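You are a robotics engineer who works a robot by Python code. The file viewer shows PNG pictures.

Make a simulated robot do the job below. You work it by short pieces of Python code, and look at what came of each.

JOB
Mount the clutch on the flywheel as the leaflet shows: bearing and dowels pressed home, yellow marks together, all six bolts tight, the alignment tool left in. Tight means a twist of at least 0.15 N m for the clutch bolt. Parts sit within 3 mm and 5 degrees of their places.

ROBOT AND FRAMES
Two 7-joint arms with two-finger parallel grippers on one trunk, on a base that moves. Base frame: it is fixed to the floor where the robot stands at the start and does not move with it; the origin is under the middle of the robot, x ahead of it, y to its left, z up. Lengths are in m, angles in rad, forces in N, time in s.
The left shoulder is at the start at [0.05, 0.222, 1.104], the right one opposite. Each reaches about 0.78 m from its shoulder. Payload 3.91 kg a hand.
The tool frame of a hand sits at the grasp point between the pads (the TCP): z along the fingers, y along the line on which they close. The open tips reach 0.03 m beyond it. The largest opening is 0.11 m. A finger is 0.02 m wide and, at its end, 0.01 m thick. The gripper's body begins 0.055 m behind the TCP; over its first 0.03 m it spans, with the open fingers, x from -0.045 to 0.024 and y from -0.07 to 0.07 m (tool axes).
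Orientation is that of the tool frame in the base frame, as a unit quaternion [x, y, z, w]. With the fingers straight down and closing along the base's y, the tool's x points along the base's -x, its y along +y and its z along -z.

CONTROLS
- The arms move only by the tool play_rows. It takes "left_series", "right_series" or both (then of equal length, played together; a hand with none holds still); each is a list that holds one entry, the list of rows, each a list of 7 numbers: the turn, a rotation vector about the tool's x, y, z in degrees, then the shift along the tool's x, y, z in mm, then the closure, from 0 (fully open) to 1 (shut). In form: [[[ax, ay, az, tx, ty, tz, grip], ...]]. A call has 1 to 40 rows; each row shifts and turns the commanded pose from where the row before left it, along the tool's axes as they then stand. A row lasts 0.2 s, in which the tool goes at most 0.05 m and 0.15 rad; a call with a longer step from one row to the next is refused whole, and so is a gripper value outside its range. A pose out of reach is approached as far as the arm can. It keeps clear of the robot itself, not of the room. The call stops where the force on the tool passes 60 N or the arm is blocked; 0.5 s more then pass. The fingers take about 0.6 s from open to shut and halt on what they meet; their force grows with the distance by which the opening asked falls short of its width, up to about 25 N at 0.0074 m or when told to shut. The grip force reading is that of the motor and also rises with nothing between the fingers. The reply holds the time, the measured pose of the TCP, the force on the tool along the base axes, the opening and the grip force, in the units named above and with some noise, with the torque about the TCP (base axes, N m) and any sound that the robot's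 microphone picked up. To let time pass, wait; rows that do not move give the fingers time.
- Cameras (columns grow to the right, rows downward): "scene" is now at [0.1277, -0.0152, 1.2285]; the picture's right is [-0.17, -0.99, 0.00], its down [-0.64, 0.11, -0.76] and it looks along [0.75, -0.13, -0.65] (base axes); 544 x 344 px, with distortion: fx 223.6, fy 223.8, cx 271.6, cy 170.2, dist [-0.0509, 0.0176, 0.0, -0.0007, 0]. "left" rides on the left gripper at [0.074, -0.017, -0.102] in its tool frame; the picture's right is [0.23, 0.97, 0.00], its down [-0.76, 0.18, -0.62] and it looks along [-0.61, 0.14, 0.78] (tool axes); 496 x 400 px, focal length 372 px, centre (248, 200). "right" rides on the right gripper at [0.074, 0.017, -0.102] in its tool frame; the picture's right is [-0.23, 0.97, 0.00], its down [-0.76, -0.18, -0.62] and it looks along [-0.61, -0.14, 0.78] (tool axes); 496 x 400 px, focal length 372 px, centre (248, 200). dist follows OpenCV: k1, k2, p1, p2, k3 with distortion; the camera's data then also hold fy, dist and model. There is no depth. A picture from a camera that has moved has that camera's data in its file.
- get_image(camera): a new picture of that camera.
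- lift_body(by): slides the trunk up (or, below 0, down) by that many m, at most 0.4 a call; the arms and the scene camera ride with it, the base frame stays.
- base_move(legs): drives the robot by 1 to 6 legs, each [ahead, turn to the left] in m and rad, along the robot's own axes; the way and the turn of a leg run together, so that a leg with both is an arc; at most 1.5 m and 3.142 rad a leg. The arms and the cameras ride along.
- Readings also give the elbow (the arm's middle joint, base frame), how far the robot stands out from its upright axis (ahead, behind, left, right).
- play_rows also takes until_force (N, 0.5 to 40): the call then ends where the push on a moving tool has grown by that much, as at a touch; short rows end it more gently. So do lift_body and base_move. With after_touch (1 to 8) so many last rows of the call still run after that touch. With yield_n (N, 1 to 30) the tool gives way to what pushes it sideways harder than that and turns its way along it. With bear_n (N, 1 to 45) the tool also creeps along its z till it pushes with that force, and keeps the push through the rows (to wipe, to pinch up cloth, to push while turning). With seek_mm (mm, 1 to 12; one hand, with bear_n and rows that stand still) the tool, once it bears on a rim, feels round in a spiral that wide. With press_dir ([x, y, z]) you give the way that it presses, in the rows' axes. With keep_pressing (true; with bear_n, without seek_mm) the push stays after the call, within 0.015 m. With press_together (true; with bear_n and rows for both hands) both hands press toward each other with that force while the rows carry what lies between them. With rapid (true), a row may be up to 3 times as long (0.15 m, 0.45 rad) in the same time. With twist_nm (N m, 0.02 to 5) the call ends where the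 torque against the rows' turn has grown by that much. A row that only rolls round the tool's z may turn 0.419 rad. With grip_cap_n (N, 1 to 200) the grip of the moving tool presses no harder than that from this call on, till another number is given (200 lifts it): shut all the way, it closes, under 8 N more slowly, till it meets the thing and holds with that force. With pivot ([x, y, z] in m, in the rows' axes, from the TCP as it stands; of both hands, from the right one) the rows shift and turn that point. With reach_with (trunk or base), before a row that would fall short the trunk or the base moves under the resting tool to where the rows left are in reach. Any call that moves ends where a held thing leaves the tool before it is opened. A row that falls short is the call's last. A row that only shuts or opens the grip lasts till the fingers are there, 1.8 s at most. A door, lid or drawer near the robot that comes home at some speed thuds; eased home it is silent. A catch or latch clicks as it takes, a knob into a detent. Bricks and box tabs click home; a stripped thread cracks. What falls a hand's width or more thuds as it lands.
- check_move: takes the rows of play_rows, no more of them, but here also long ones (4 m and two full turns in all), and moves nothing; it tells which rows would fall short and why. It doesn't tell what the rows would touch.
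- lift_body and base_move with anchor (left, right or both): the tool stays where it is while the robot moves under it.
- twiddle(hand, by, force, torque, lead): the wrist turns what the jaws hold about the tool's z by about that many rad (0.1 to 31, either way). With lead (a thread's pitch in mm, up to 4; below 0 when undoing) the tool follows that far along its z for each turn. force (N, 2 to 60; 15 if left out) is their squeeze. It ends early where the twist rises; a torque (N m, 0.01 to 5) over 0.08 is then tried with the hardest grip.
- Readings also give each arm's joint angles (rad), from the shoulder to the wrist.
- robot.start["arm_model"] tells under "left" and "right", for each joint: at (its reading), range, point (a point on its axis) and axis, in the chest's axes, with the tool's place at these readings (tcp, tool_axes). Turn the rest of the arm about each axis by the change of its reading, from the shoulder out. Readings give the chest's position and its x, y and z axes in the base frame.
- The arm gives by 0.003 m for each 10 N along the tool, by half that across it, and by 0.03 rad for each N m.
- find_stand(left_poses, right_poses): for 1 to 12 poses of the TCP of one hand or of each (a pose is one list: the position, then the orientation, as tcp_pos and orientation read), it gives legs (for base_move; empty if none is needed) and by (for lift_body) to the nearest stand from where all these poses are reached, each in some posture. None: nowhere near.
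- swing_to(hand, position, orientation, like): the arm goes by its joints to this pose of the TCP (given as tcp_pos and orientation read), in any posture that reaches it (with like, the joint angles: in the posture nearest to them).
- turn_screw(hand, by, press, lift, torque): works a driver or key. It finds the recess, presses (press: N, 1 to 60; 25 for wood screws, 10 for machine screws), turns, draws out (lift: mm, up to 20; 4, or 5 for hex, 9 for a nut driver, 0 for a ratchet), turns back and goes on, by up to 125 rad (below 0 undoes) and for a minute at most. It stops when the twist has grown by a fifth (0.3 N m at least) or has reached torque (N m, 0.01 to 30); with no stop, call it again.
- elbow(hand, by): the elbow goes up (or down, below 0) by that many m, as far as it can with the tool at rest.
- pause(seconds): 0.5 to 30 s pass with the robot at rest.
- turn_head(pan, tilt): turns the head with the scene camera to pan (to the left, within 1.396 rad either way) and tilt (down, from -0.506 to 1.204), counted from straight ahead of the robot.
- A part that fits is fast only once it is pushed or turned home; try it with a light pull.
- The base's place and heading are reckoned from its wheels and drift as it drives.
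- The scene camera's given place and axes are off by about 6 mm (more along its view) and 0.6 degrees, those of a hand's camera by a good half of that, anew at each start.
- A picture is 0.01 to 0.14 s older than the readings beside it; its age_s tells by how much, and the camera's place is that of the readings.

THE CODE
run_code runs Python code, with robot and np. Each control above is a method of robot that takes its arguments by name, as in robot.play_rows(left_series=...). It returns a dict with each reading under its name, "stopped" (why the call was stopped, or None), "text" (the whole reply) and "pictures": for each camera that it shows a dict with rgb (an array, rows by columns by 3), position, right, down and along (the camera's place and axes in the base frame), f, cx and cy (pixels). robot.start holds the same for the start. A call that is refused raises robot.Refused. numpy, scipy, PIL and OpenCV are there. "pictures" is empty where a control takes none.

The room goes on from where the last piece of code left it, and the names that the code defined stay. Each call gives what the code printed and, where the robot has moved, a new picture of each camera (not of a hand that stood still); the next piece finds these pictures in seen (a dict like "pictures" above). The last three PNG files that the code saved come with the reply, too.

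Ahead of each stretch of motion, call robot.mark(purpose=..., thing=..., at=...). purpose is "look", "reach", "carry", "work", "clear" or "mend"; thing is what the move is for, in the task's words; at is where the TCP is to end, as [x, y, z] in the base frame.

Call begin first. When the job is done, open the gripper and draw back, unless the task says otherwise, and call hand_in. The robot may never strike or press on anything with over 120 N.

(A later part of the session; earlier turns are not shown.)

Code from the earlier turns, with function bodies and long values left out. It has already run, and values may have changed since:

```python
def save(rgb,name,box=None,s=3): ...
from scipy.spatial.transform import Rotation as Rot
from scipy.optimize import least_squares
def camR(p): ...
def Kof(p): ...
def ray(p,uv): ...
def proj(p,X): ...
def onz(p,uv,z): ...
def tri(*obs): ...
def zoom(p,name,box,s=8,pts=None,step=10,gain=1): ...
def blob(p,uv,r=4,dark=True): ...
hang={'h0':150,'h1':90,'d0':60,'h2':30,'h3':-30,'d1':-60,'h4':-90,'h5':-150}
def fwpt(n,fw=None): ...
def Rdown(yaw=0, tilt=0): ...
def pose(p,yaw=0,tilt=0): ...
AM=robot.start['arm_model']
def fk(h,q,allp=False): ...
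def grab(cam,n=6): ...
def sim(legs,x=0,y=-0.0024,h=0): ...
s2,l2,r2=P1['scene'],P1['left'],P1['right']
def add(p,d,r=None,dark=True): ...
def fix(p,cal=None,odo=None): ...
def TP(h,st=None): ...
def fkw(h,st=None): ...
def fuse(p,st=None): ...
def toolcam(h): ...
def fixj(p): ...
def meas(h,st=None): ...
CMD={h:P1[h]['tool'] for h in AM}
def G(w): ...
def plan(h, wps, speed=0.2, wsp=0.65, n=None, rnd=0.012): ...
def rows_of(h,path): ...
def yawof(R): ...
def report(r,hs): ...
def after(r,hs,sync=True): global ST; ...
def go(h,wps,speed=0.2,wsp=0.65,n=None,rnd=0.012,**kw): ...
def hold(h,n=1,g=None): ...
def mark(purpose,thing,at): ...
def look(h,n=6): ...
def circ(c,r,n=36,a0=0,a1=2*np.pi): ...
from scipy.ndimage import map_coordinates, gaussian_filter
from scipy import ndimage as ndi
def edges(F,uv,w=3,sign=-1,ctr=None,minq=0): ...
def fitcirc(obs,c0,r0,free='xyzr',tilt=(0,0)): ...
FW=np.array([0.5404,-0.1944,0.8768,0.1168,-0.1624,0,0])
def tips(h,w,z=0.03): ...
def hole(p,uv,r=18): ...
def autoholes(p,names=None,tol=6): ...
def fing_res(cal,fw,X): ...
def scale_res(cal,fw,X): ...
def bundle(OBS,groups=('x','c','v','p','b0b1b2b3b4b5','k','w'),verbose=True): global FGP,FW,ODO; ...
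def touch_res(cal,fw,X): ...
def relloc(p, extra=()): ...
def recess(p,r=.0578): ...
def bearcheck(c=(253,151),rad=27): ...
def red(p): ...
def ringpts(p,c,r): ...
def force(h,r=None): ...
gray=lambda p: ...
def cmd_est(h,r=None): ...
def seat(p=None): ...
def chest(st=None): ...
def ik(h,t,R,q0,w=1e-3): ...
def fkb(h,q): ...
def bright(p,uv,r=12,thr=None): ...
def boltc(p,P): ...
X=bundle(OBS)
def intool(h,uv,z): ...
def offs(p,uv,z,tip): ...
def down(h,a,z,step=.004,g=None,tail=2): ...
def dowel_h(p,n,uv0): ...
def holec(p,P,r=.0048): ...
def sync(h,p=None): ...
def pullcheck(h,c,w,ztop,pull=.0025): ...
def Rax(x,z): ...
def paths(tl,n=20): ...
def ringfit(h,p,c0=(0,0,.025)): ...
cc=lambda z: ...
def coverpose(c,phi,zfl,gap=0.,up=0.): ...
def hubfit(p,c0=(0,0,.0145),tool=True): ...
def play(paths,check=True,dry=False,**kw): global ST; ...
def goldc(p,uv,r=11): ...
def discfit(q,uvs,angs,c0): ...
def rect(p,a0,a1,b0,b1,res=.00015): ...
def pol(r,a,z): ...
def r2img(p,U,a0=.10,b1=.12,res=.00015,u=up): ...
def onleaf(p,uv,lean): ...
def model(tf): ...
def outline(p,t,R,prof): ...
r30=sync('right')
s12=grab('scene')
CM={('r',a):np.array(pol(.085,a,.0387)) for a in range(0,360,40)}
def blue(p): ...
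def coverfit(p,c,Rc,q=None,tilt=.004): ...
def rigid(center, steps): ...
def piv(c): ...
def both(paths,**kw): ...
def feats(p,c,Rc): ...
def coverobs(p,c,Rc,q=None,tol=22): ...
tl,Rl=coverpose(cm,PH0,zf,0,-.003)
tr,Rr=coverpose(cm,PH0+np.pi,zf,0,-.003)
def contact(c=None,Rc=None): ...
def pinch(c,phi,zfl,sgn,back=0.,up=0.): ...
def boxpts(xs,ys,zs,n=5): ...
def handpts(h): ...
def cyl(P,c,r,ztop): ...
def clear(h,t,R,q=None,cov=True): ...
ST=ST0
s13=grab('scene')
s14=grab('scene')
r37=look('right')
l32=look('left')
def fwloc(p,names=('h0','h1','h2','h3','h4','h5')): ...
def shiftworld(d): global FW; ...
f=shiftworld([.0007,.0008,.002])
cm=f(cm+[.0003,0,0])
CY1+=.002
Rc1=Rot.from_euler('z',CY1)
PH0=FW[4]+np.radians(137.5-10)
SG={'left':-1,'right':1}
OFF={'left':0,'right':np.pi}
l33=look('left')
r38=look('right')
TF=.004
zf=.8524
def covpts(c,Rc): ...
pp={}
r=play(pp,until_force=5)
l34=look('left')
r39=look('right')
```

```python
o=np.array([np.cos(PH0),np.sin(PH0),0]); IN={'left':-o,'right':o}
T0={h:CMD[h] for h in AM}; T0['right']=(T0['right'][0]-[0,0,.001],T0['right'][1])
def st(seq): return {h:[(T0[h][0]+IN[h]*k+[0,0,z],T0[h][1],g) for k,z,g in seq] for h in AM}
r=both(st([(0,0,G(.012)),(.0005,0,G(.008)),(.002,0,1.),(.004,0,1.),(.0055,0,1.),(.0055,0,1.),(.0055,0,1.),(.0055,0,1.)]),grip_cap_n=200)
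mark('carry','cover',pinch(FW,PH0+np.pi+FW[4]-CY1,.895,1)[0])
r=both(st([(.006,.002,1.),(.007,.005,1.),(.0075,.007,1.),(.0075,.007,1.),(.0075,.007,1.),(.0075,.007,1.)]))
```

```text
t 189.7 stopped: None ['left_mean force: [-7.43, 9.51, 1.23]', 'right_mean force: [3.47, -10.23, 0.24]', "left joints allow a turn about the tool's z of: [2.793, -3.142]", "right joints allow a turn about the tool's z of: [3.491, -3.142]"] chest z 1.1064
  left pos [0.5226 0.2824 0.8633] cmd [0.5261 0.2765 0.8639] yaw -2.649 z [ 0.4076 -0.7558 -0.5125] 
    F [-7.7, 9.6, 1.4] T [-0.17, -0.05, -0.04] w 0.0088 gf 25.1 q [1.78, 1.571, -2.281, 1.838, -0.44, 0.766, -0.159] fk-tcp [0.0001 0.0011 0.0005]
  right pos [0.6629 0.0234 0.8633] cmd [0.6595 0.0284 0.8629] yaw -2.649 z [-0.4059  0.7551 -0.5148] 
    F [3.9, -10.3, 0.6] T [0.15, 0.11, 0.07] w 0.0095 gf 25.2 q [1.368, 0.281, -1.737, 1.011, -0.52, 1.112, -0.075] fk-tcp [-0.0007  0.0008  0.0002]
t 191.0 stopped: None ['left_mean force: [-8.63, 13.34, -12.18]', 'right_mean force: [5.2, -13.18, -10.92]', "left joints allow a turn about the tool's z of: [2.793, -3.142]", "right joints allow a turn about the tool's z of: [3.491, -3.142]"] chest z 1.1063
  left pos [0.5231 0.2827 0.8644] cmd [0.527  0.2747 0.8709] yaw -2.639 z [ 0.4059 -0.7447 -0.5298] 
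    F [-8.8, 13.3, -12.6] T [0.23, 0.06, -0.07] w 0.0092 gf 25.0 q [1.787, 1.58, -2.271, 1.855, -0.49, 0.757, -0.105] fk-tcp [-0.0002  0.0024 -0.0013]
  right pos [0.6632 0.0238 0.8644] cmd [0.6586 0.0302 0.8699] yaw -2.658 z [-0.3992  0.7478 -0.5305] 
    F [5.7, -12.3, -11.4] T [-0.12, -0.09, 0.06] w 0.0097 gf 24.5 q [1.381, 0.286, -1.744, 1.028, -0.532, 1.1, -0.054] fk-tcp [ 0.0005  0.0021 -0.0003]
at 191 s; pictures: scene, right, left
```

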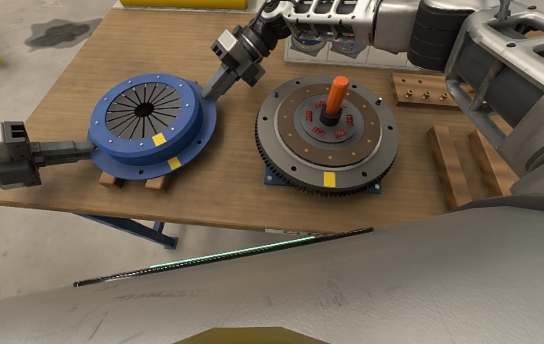

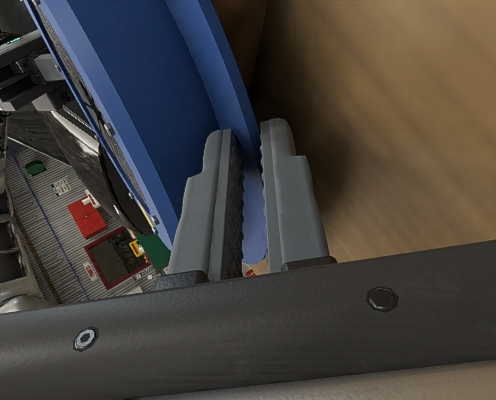

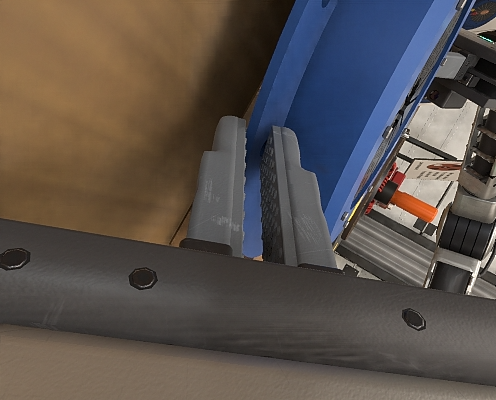

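```python
r=both(st([(.008,.009,1.),(.0085,.013,1.),(.009,.017,1.),(.009,.021,1.),(.009,.023,1.),(.009,.023,1.),(.009,.023,1.),(.009,.023,1.)]))
s15=grab('scene'); l35=look('left'); r40=look('right')
c1=cm+[0,0,meas('left')[0][2]-.8644]
zoom(s15,'a.png',(70,55,240,195),7,proj(fix(s15),c1+Rc1.apply(np.r_[list(CM.values()),circ([0,0,0],.13,60)])))
```

```text
t 192.7 stopped: None ['left_mean force: [-8.26, 15.38, -16.08]', 'right_mean force: [8.5, -14.95, -16.6]', "left joints allow a turn about the tool's z of: [2.967, -2.967]", "right joints allow a turn about the tool's z of: [3.491, -3.142]"] chest z 1.1054
  left pos [0.5244 0.281  0.8771] cmd [0.5277 0.2734 0.8869] yaw -2.636 z [ 0.4015 -0.7432 -0.5352] 
    F [-7.7, 15.7, -16.6] T [0.3, 0.14, -0.07] w 0.0092 gf 25.1 q [1.806, 1.6, -2.232, 1.88, -0.55, 0.782, -0.019] fk-tcp [ 0.0002 -0.     -0.0001]
  right pos [0.6635 0.0234 0.8762] cmd [0.6578 0.0315 0.8859] yaw -2.665 z [-0.396   0.7432 -0.5394] 
    F [7.6, -15.5, -16.3] T [-0.3, -0.12, -0.04] w 0.0099 gf 24.8 q [1.412, 0.3, -1.745, 1.065, -0.538, 1.093, -0.017] fk-tcp [-0.0006  0.0013  0.0001]
at 193 s; pictures: scene, right, left, a.png
```

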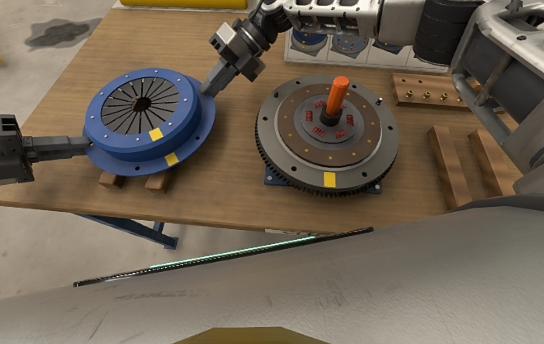

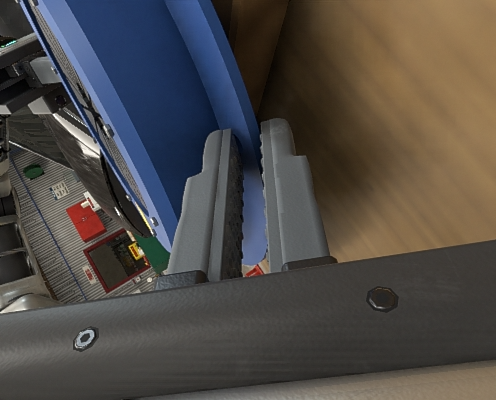

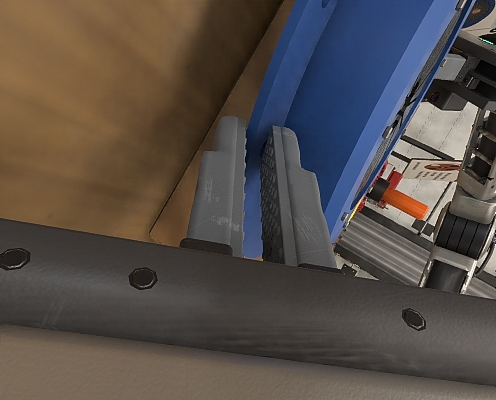

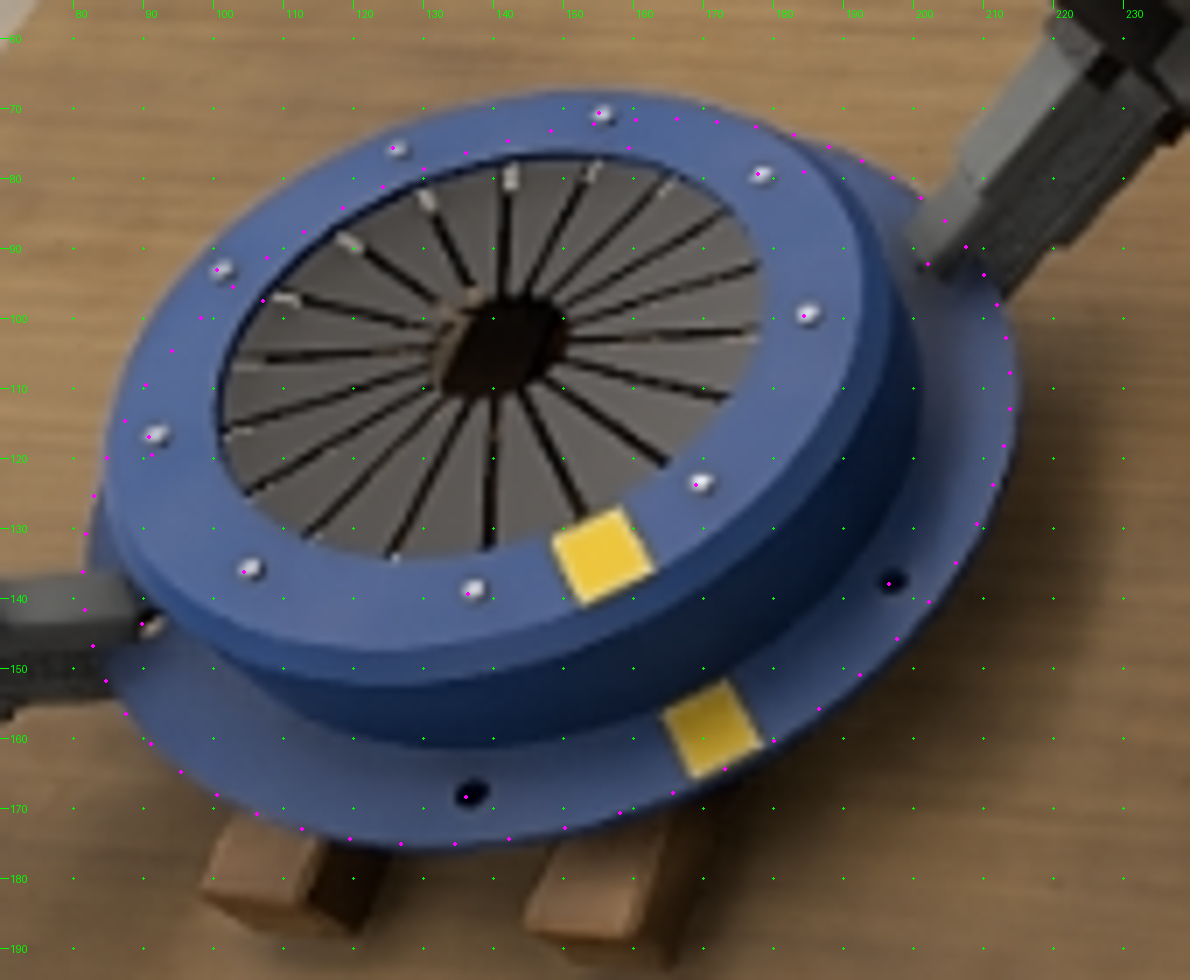

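```python
for h in AM: CMD[h]=(CMD[h][0],CMD[h][1])
cC=cm+[0,0,.023]   # commanded cover centre
dy=FW[4]-CY1; D=np.r_[FW[:2]-cm[:2],0]; print(np.degrees(dy),D)
sm=lambda s: (lambda x:x*x*(3-2*x))(np.clip(s,0,1))
N=38; steps=[]
for i in range(1,N+1):
    s=sm((i-11)/(N-11)); steps.append((D*s+[0,0,.15*sm(i/15)],[0,0,dy*s]))
pp=rigid(cC,steps)
for h in AM: pp[h]=[(a+Rot.from_rotvec(w).apply(IN[h])*.001*sm((i+1)/4),Q,g) for i,((a,Q,g),(d_,w)) in enumerate(zip(pp[h],steps))]
worst={}
for (a,Q,g),(d_,w) in zip(pp['right'],steps):
    for k,v in clear('right',a-[0,0,.01],Q,None,False).items(): worst[k]=min(worst.get(k,1),v)
    worst['cov-tool']=min(worst.get('cov-tool',1),cyl(circ(cC+d_-[0,0,.03],.15,60),FW,.013,.978))
print(worst)
chk=robot.check_move(**{h+'_series':[rows_of(h,pp[h])] for h in AM})['text']; print(chk)
assert chk.startswith('every')
r=both(pp); cC=cC+steps[-1][0]; IN={h:Rot.from_euler('z',dy).apply(IN[h]) for h in AM}
s16=grab('scene'); l36=look('left'); r41=look('right')
```

```text
-38.38323090123821 [-0.0522 -0.3464  0.    ]
{'table': 0.024, 'fly': 0.027, 'tool': 0.03, 'leaf': 0.067, 'cov-tool': np.float64(0.017400000000000082)}
every row is in reach
t 200.8 stopped: None ["left joints allow a turn about the tool's z of: [3.84, -3.316]", "right joints allow a turn about the tool's z of: [2.618, -3.665]"] chest z 1.1074
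  left pos [ 0.5677 -0.0494  1.0276] cmd [ 0.5645 -0.0598  1.0369] yaw 2.985 z [-0.1505 -0.827  -0.5417] 
    F [4.2, 26.0, -17.1] T [0.47, -0.15, 0.0] w 0.0097 gf 24.6 q [1.784, 0.642, -1.759, 1.817, -0.565, 0.81, 0.478] fk-tcp [-0.0016  0.0012  0.0006]
  right pos [ 0.5187 -0.3369  1.0318] cmd [ 0.5166 -0.3282  1.0359] yaw 2.940 z [ 0.1473  0.8278 -0.5414] 
    F [-3.6, -25.8, -16.7] T [-0.47, 0.13, -0.08] w 0.0097 gf 24.9 q [1.916, 1.887, -1.735, 2.142, -0.71, 1.239, 0.497] fk-tcp [-0.0021  0.0002  0.    ]
at 201 s; pictures: scene, right, left
```

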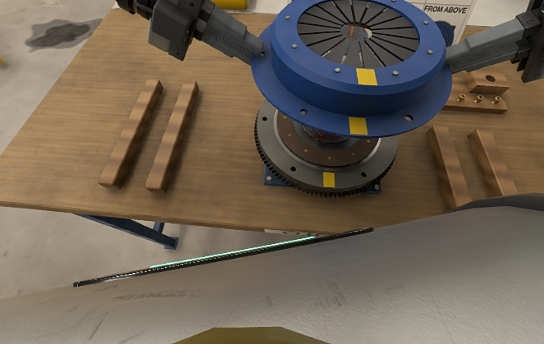

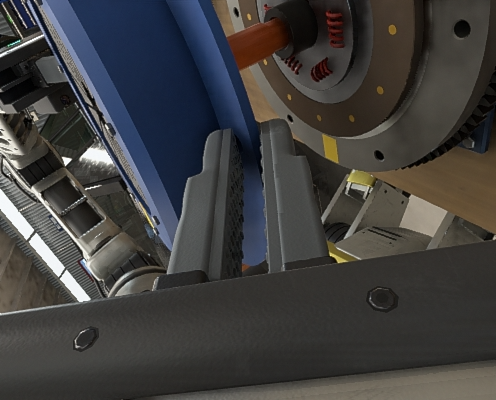

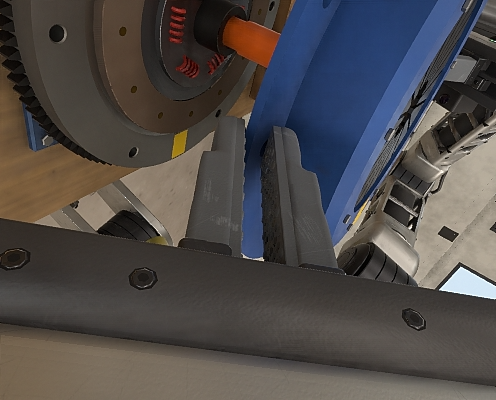

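```python
def yel(p):
    a=np.asarray(p['rgb'],float); return (a[...,0]+a[...,1]-2*a[...,2])/(a.sum(2)+20)
def scenecover(p,c,Rc,q=None,show=None):
    q=q or fix(p); F=blue(p); a=np.asarray(p['rgb'],float); c=np.array(c)
    for it in range(3):
        P=[];U=[]
        for k,v in CM.items():
            if k[0]=='h' and k[1] not in (150,210): continue
            uv=proj(q,c+Rc.apply(v)); r=6 if it==0 else 4
            if not(r<uv[1]<338 and 6<uv[0]<538): continue
            u,w_=int(round(uv[0])),int(round(uv[1])); r=r+(k[0]=='h'); w=a[w_-r:w_+r+1,u-r:u+r+1]; w=w[...,0] if k[0]=='r' else -w[...,2]
            bg=np.median(w); W=np.clip((w-bg)/(w.max()-bg+1e-6)-.3,0,.4)
            if W.sum()==0 or w.max()-bg<25: continue
            lab,_=ndi.label(W>0); W*=lab==lab.ravel()[w.argmax()]
            m=ndi.center_of_mass(W); P.append(v); U.append([m[1]+u-r,m[0]+w_-r])
        for v in (pol(.0857,180,.0385),pol(.118,180,.0005)):
            uv=proj(q,c+Rc.apply(v)); Y=yel(p); lab,_=ndi.label(Y>.25); l=lab[int(uv[1]),int(uv[0])]
            if l and (lab==l).sum()<400: m=ndi.center_of_mass(lab==l); P.append(v); U.append(m[::-1])
        P=np.array(P);U=np.array(U)
        s=least_squares(lambda v:(proj(q,c+v[:3]+(Rot.from_rotvec(v[3:])*Rc).apply(P))-U).ravel(),np.zeros(6),x_scale=.001,loss='soft_l1',f_scale=.3)
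        c=c+s.x[:3]; Rc=Rot.from_rotvec(s.x[3:])*Rc
    print('cover',c,'rel',(c-FW[:3]),'rot',(Rc*Rot.from_euler('z',-FW[4])).as_rotvec(),len(P),'rms',s.fun.std().round(2))
    if show: zoom(p,show,(240,0,470,200),6,np.r_[proj(q,c+Rc.apply(np.r_[P,circ([0,0,0],.13,60)])),proj(q,[X[k] for k in hang])])
    return c,Rc
def sceneloc(p,names=('h0','h1','h2','h3','h4','h5')):
    q=fix(p); ex_=[]
    for n in names:
        uv=proj(q,X[n]); u=hole(p,uv,8)
        if u is not None and np.linalg.norm(u-uv)<3: ex_.append((X[n],u))
    return relloc(p,ex_)
RF=Rot.from_euler('z',FW[4])
q=sceneloc(s16,('h0','h1','h5')); c2,Rc2=scenecover(s16,np.r_[FW[:2]+[.002,0],1.017],RF,q,'a.png')
```

```text
shift [ 0.0005 -0.0004  0.0001 -0.0003 -0.0004 -0.0001] cost 1.3
cover [ 0.5437 -0.191   1.0225] rel [0.0031 0.003  0.1437] rot [-0.0025 -0.0425  0.0331] 9 rms 1.38
at 201 s; pictures: a.png
```

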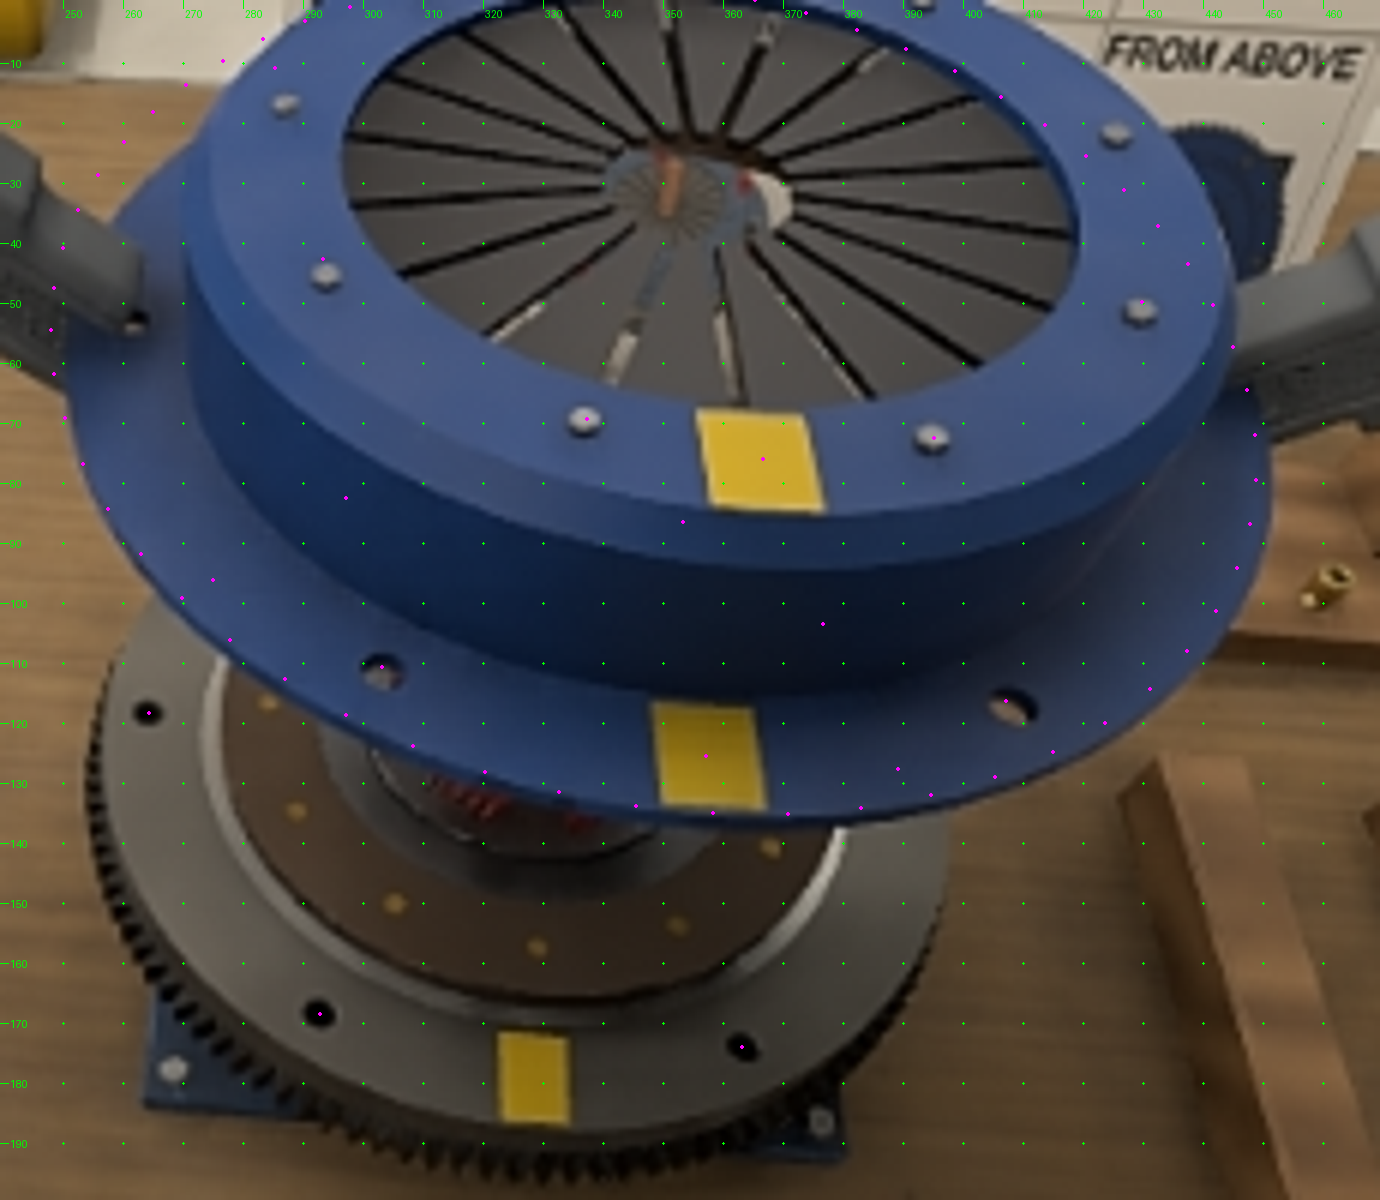

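```python
def manualcover(q,d,c,Rc):
    P=np.array([CM[k] if k in CM else k for k in d]); U=np.array(list(d.values()))
    s=least_squares(lambda v:(proj(q,c+v[:3]+(Rot.from_rotvec(v[3:])*Rc).apply(P))-U).ravel(),np.zeros(6),x_scale=.001)
    c=c+s.x[:3]; Rc=Rot.from_rotvec(s.x[3:])*Rc
    print('cover',c,'rel',(c-FW[:3]),'rot',(Rc*Rot.from_euler('z',-FW[4])).as_rotvec(),len(P),'rms',s.fun.std().round(2)); return c,Rc
c2,Rc2=manualcover(q,{('r',80):(287,16.5),('r',120):(293.6,44.8),('r',160):(336.8,69.1),('r',200):(394.8,72.0),('r',240):(429.6,50.9),('r',280):(425.4,21.5),('h',150):(303,111.4),('h',210):(408.2,117)},c2,Rc2)
zoom(l36,'a.png',(0,0,496,280),3,np.r_[proj(fix(l36),covpts(c2,Rc2)),proj(fix(l36),[X[k] for k in hang])],gain=1.2); zoom(r41,'b.png',(0,0,496,280),3,np.r_[proj(fix(r41),covpts(c2,Rc2)),proj(fix(r41),[X[k] for k in hang])],gain=1.2)
print('tool top',tri((fix(s14),(341.5,80.5)),(fix(r30),(250.6,116))), onz(fix(r30),(250.6,116),.977))
zoom(s14,'c.png',(315,65,360,130),12,proj(fix(s14),circ(np.r_[FW[:2],.977],.0095,16)))
```

```text
cover [ 0.5427 -0.1934  1.0171] rel [0.0021 0.0006 0.1383] rot [-0.0165  0.0156  0.0112] 8 rms 0.2
tool top (array([ 0.5407, -0.1955,  0.9755]), [0.0, 0.0]) [ 0.5407 -0.1948  0.977 ]
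at 201 s; pictures: a.png, b.png, c.png
```

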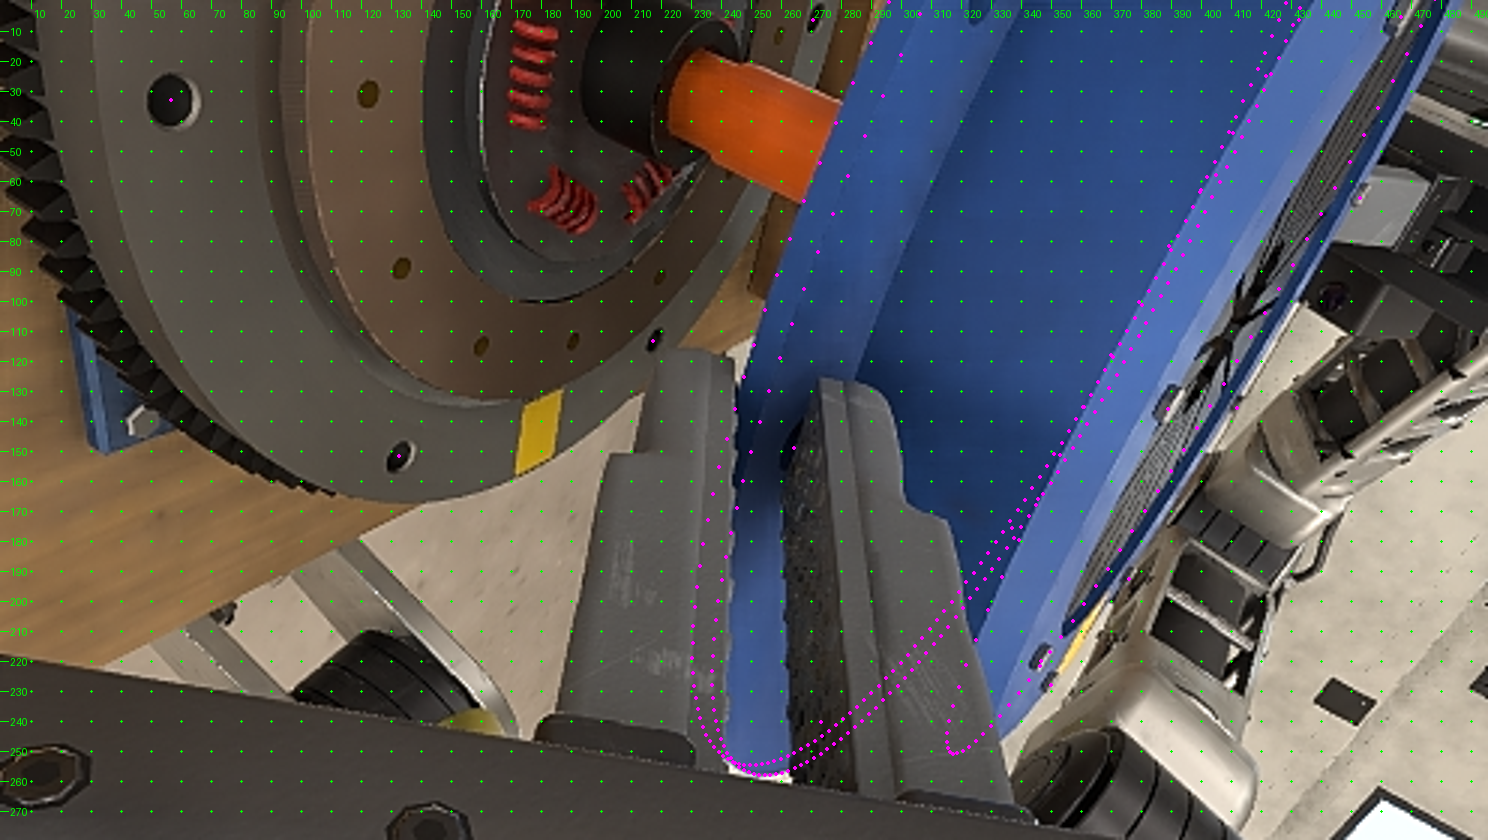

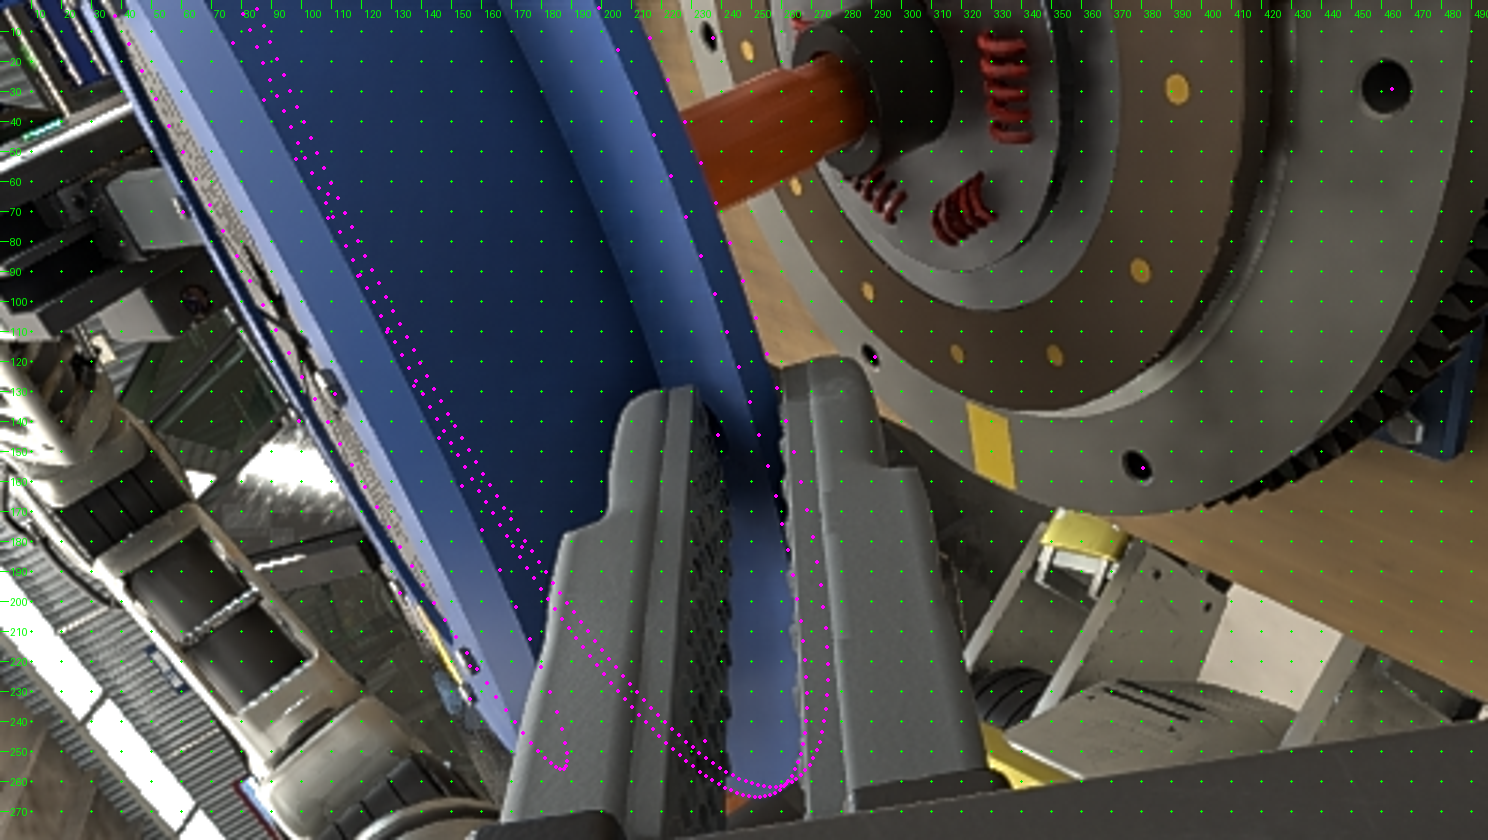

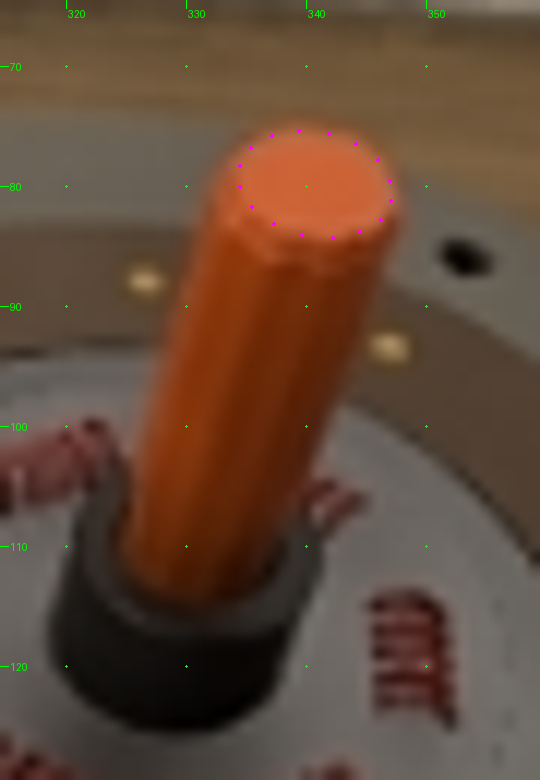

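```python
def movecover(c,d,w,n,out=0.,pre=None,tail=2,**kw):
    # c: true cover centre; commanded poses sit about 9 mm higher
    pre=pre or n; d=np.array(d,float); w=np.array(w,float)
    steps=[(np.r_[d[:2]*sm(i/pre),d[2]*sm(i/n)],w*sm(i/pre)) for i in range(1,n+1)]
    pp=rigid(np.array(c)+[0,0,.008],steps)
    for h in AM: pp[h]=[(a-IN[h]*out*sm((i+1)/pre),Q,g) for i,(a,Q,g) in enumerate(pp[h])]; pp[h]+=pp[h][-1:]*tail
    return both(pp,**kw)
r=movecover(c2,[-.0021,-.0006,-.06],[.0165,0,-.011],8,out=.0012,pre=5)
s17=grab('scene'); q=sceneloc(s17,('h0','h1','h5')); c3,Rc3=scenecover(s17,np.r_[FW[:2],.957],RF,q,'a.png')
```

```text
t 202.9 stopped: None ['left_mean force: [3.24, 20.66, -16.13]', 'right_mean force: [-3.66, -21.32, -16.33]', "left joints allow a turn about the tool's z of: [3.84, -3.491]", "right joints allow a turn about the tool's z of: [2.967, -3.665]"] chest z 1.1074
  left pos [ 0.5667 -0.0501  0.9694] cmd [ 0.5641 -0.0597  0.9791] yaw 2.971 z [-0.16   -0.8201 -0.5494] 
    F [3.4, 21.4, -15.7] T [0.42, -0.11, -0.13] w 0.0099 gf 25.4 q [1.669, 0.627, -1.801, 1.808, -0.625, 0.754, 0.393] fk-tcp [-0.0012  0.0008  0.0015]
  right pos [ 0.5142 -0.3384  0.969 ] cmd [ 0.5128 -0.3299  0.9737] yaw 2.929 z [ 0.1579  0.8369 -0.5241] 
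    F [-3.1, -22.3, -15.6] T [-0.41, 0.08, -0.07] w 0.0097 gf 25.0 q [1.819, 1.925, -1.895, 2.15, -0.731, 1.103, 0.288] fk-tcp [-0.0021  0.0017  0.0005]
shift [ 0.0005 -0.0002 -0.0001 -0.     -0.0003  0.    ] cost 2.0
cover [ 0.5405 -0.1946  0.957 ] rel [-0.     -0.0005  0.0781] rot [-0.008   0.0053  0.0018] 13 rms 1.87
at 203 s; pictures: scene, right, left, a.png
```

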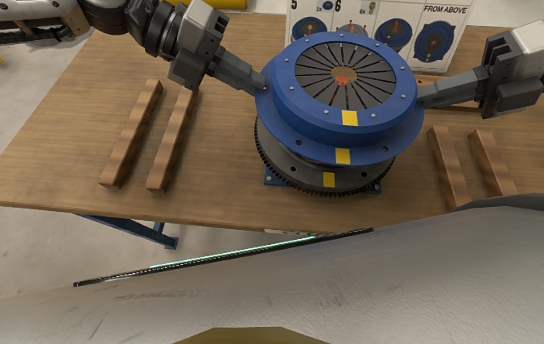

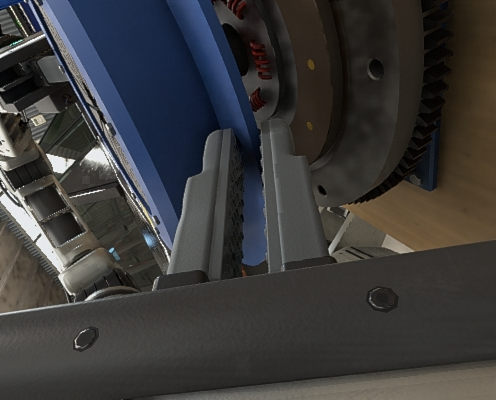

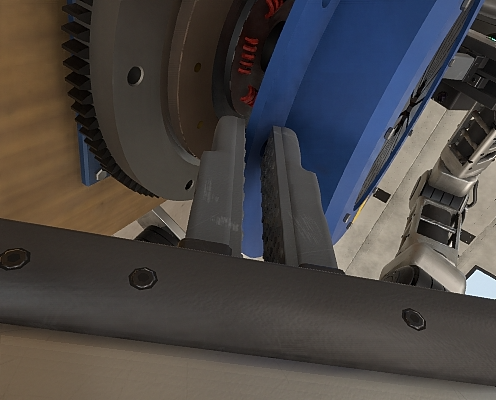

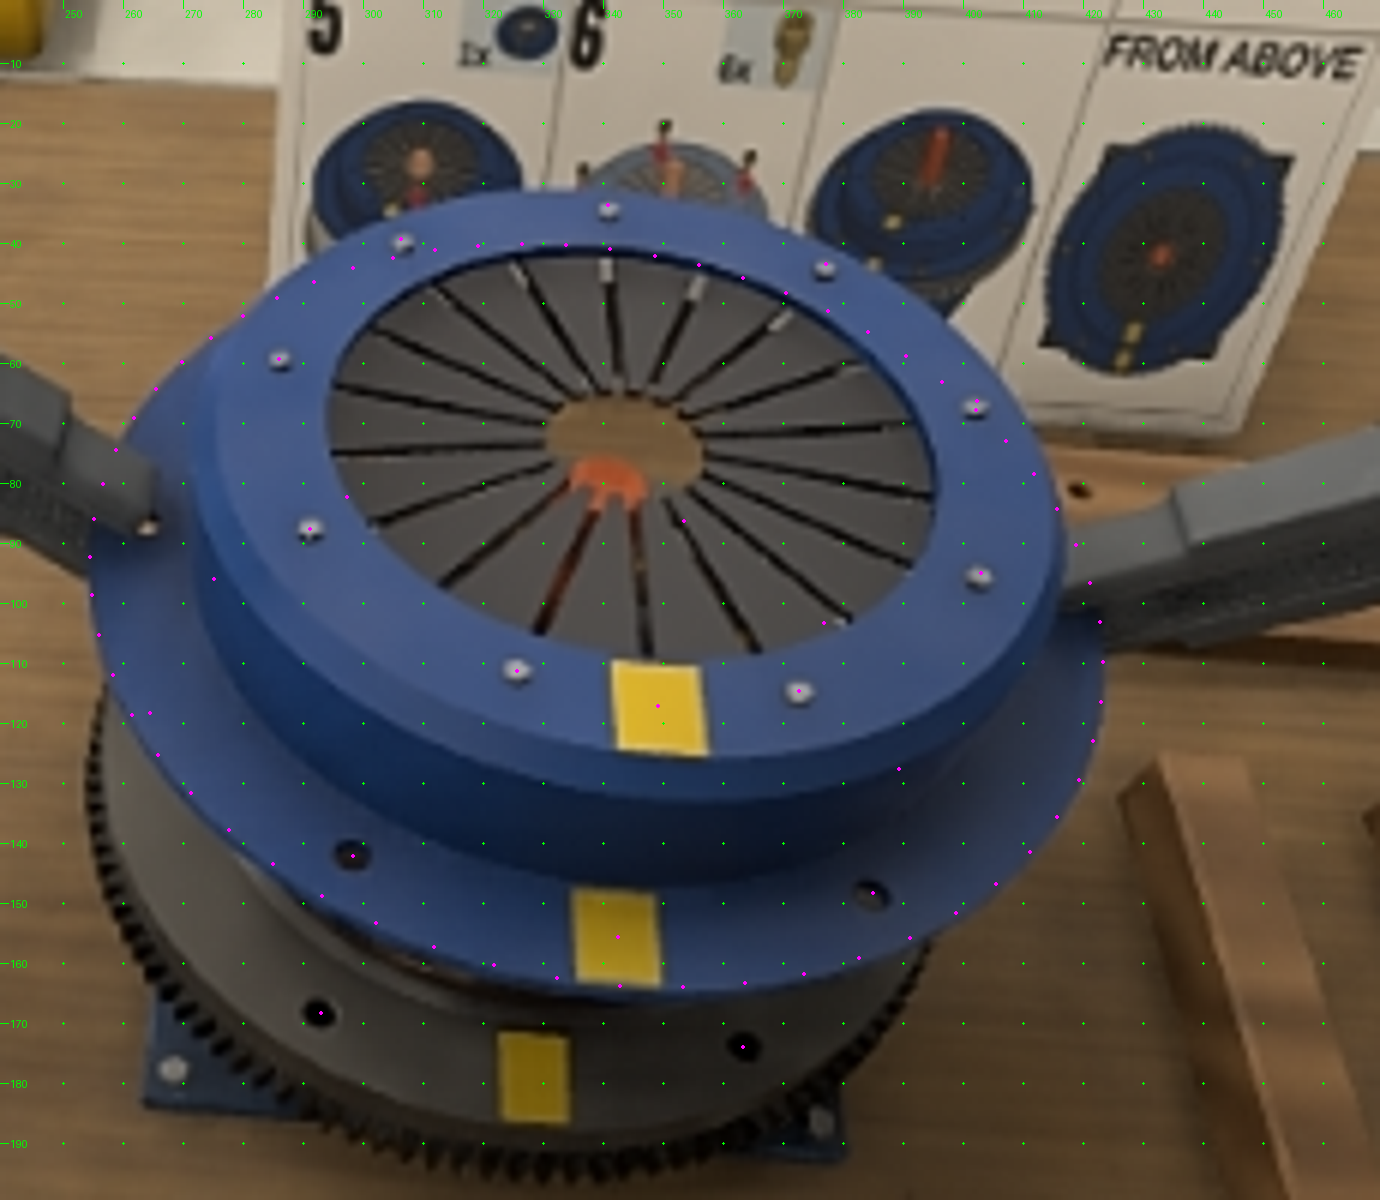

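```python
def scenecover(p,c,Rc,q=None,show=None):
    q=q or fix(p); a=np.asarray(p['rgb'],float); c=np.array(c); Fr=a[...,0]; S=gaussian_filter(Fr,1.2)-gaussian_filter(Fr,3.); B_=blue(p)
    lab_y,_=ndi.label(yel(p)>.45)
    for it in range(3):
        P=[];U=[]
        for k,v in CM.items():
            if k[0]=='h' and k[1] not in (150,210): continue
            uv=proj(q,c+Rc.apply(v)); u,w_=int(round(uv[0])),int(round(uv[1]))
            rx,ry=(3,2) if k[0]=='r' else (5,4)
            w=a[w_-ry:w_+ry+1,u-rx:u+rx+1]; w=w[...,0] if k[0]=='r' else -w[...,2]
            bg=np.percentile(w,35); W=np.clip((w-bg)/(w.max()-bg+1e-6)-(.3 if k[0]=='r' else .15),0,.4)
            if W.sum()==0 or w.max()-bg<25: continue
            m=ndi.center_of_mass(W); P.append(v); U.append([m[1]+u-rx,m[0]+w_-ry])
        for v in (pol(.0857,180,.0385),pol(.118,180,.0005)):
            uv=proj(q,c+Rc.apply(v)); l=lab_y[int(uv[1]),int(uv[0])]
            if l and (lab_y==l).sum()<400: m=ndi.center_of_mass(lab_y==l); P.append(v); U.append(m[::-1])
        P=np.array(P);U=np.array(U)
        s=least_squares(lambda v:(proj(q,c+v[:3]+(Rot.from_rotvec(v[3:])*Rc).apply(P))-U).ravel(),np.zeros(6),x_scale=.001,loss='soft_l1',f_scale=.3)
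        c=c+s.x[:3]; Rc=Rot.from_rotvec(s.x[3:])*Rc
    print('cover',c,'rel',(c-FW[:3]),'rot',(Rc*Rot.from_euler('z',-FW[4])).as_rotvec(),len(P),'rms',s.fun.std().round(2))
    print('  dowel holes - dowels',[(c+Rc.apply(pol(.117,a_,-TF))-X[n]).round(4) for a_,n in ((60,'d0'),(-60,'d1'))])
    if show: zoom(p,show,(240,30,440,200),7,np.r_[proj(q,c+Rc.apply(np.r_[P,circ([0,0,0],.13,60)])),proj(q,[X[k] for k in hang])])
    return c,Rc
c3,Rc3=scenecover(s17,c3,Rc3,q)
tu=np.array([np.cos(FW[4]),np.sin(FW[4]),0]); tv=np.array([-np.sin(FW[4]),np.cos(FW[4]),0])
Rt=Rot.from_rotvec(tv*.075)*RF; ct=np.r_[FW[:2],.907]+tu*.0005
r=movecover(c3,ct-c3,(Rt*Rc3.inv()).as_rotvec(),10,out=.0005)
s18=grab('scene'); l37=look('left'); r42=look('right'); c4,Rc4=scenecover(s18,ct,Rt,None,'a.png')
zoom(l37,'b.png',(100,0,496,280),3.5,np.r_[proj(fix(l37),covpts(c4,Rc4)),proj(fix(l37),circ(FW[:3],.13,180))],gain=1.3); zoom(r42,'c.png',(0,0,396,280),3.5,np.r_[proj(fix(r42),covpts(c4,Rc4)),proj(fix(r42),circ(FW[:3],.13,180))],gain=1.3)
```

```text
cover [ 0.5408 -0.1947  0.9561] rel [ 0.0002 -0.0007  0.0772] rot [-0.0015  0.0092  0.0001] 13 rms 0.25
  dowel holes - dowels [array([ 0.0003, -0.0007,  0.0724]), array([ 0.    , -0.0007,  0.073 ])]
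t 205.4 stopped: None ['left_mean force: [3.23, 19.78, -16.22]', 'right_mean force: [-3.62, -19.58, -16.49]', "left joints allow a turn about the tool's z of: [3.665, -3.491]", "right joints allow a turn about the tool's z of: [2.967, -3.491]"] chest z 1.107
  left pos [ 0.5672 -0.0494  0.9205] cmd [ 0.5654 -0.0588  0.9303] yaw 3.071 z [-0.1949 -0.8127 -0.5491] 
    F [2.5, 20.3, -16.2] T [0.42, -0.13, -0.09] w 0.0099 gf 24.4 q [1.564, 0.595, -1.829, 1.742, -0.632, 0.759, 0.342] fk-tcp [-0.0015  0.0006  0.0004]
  right pos [ 0.5149 -0.3373  0.9194] cmd [ 0.5136 -0.3299  0.9246] yaw 2.820 z [ 0.1287  0.8451 -0.5188] 
    F [-3.0, -20.0, -15.6] T [-0.39, 0.08, -0.03] w 0.0096 gf 25.0 q [1.791, 1.871, -2.058, 2.089, -0.712, 1.026, 0.173] fk-tcp [-0.0015  0.0012  0.0018]
cover [ 0.5406 -0.1936  0.9071] rel [0.     0.0004 0.0282] rot [ 0.012   0.0683 -0.002 ] 13 rms 0.36
  dowel holes - dowels [array([-0.0001,  0.0002,  0.0203]), array([-0.0008,  0.0003,  0.0201])]
at 205 s; pictures: scene, right, left, a.png, b.png, c.png
```

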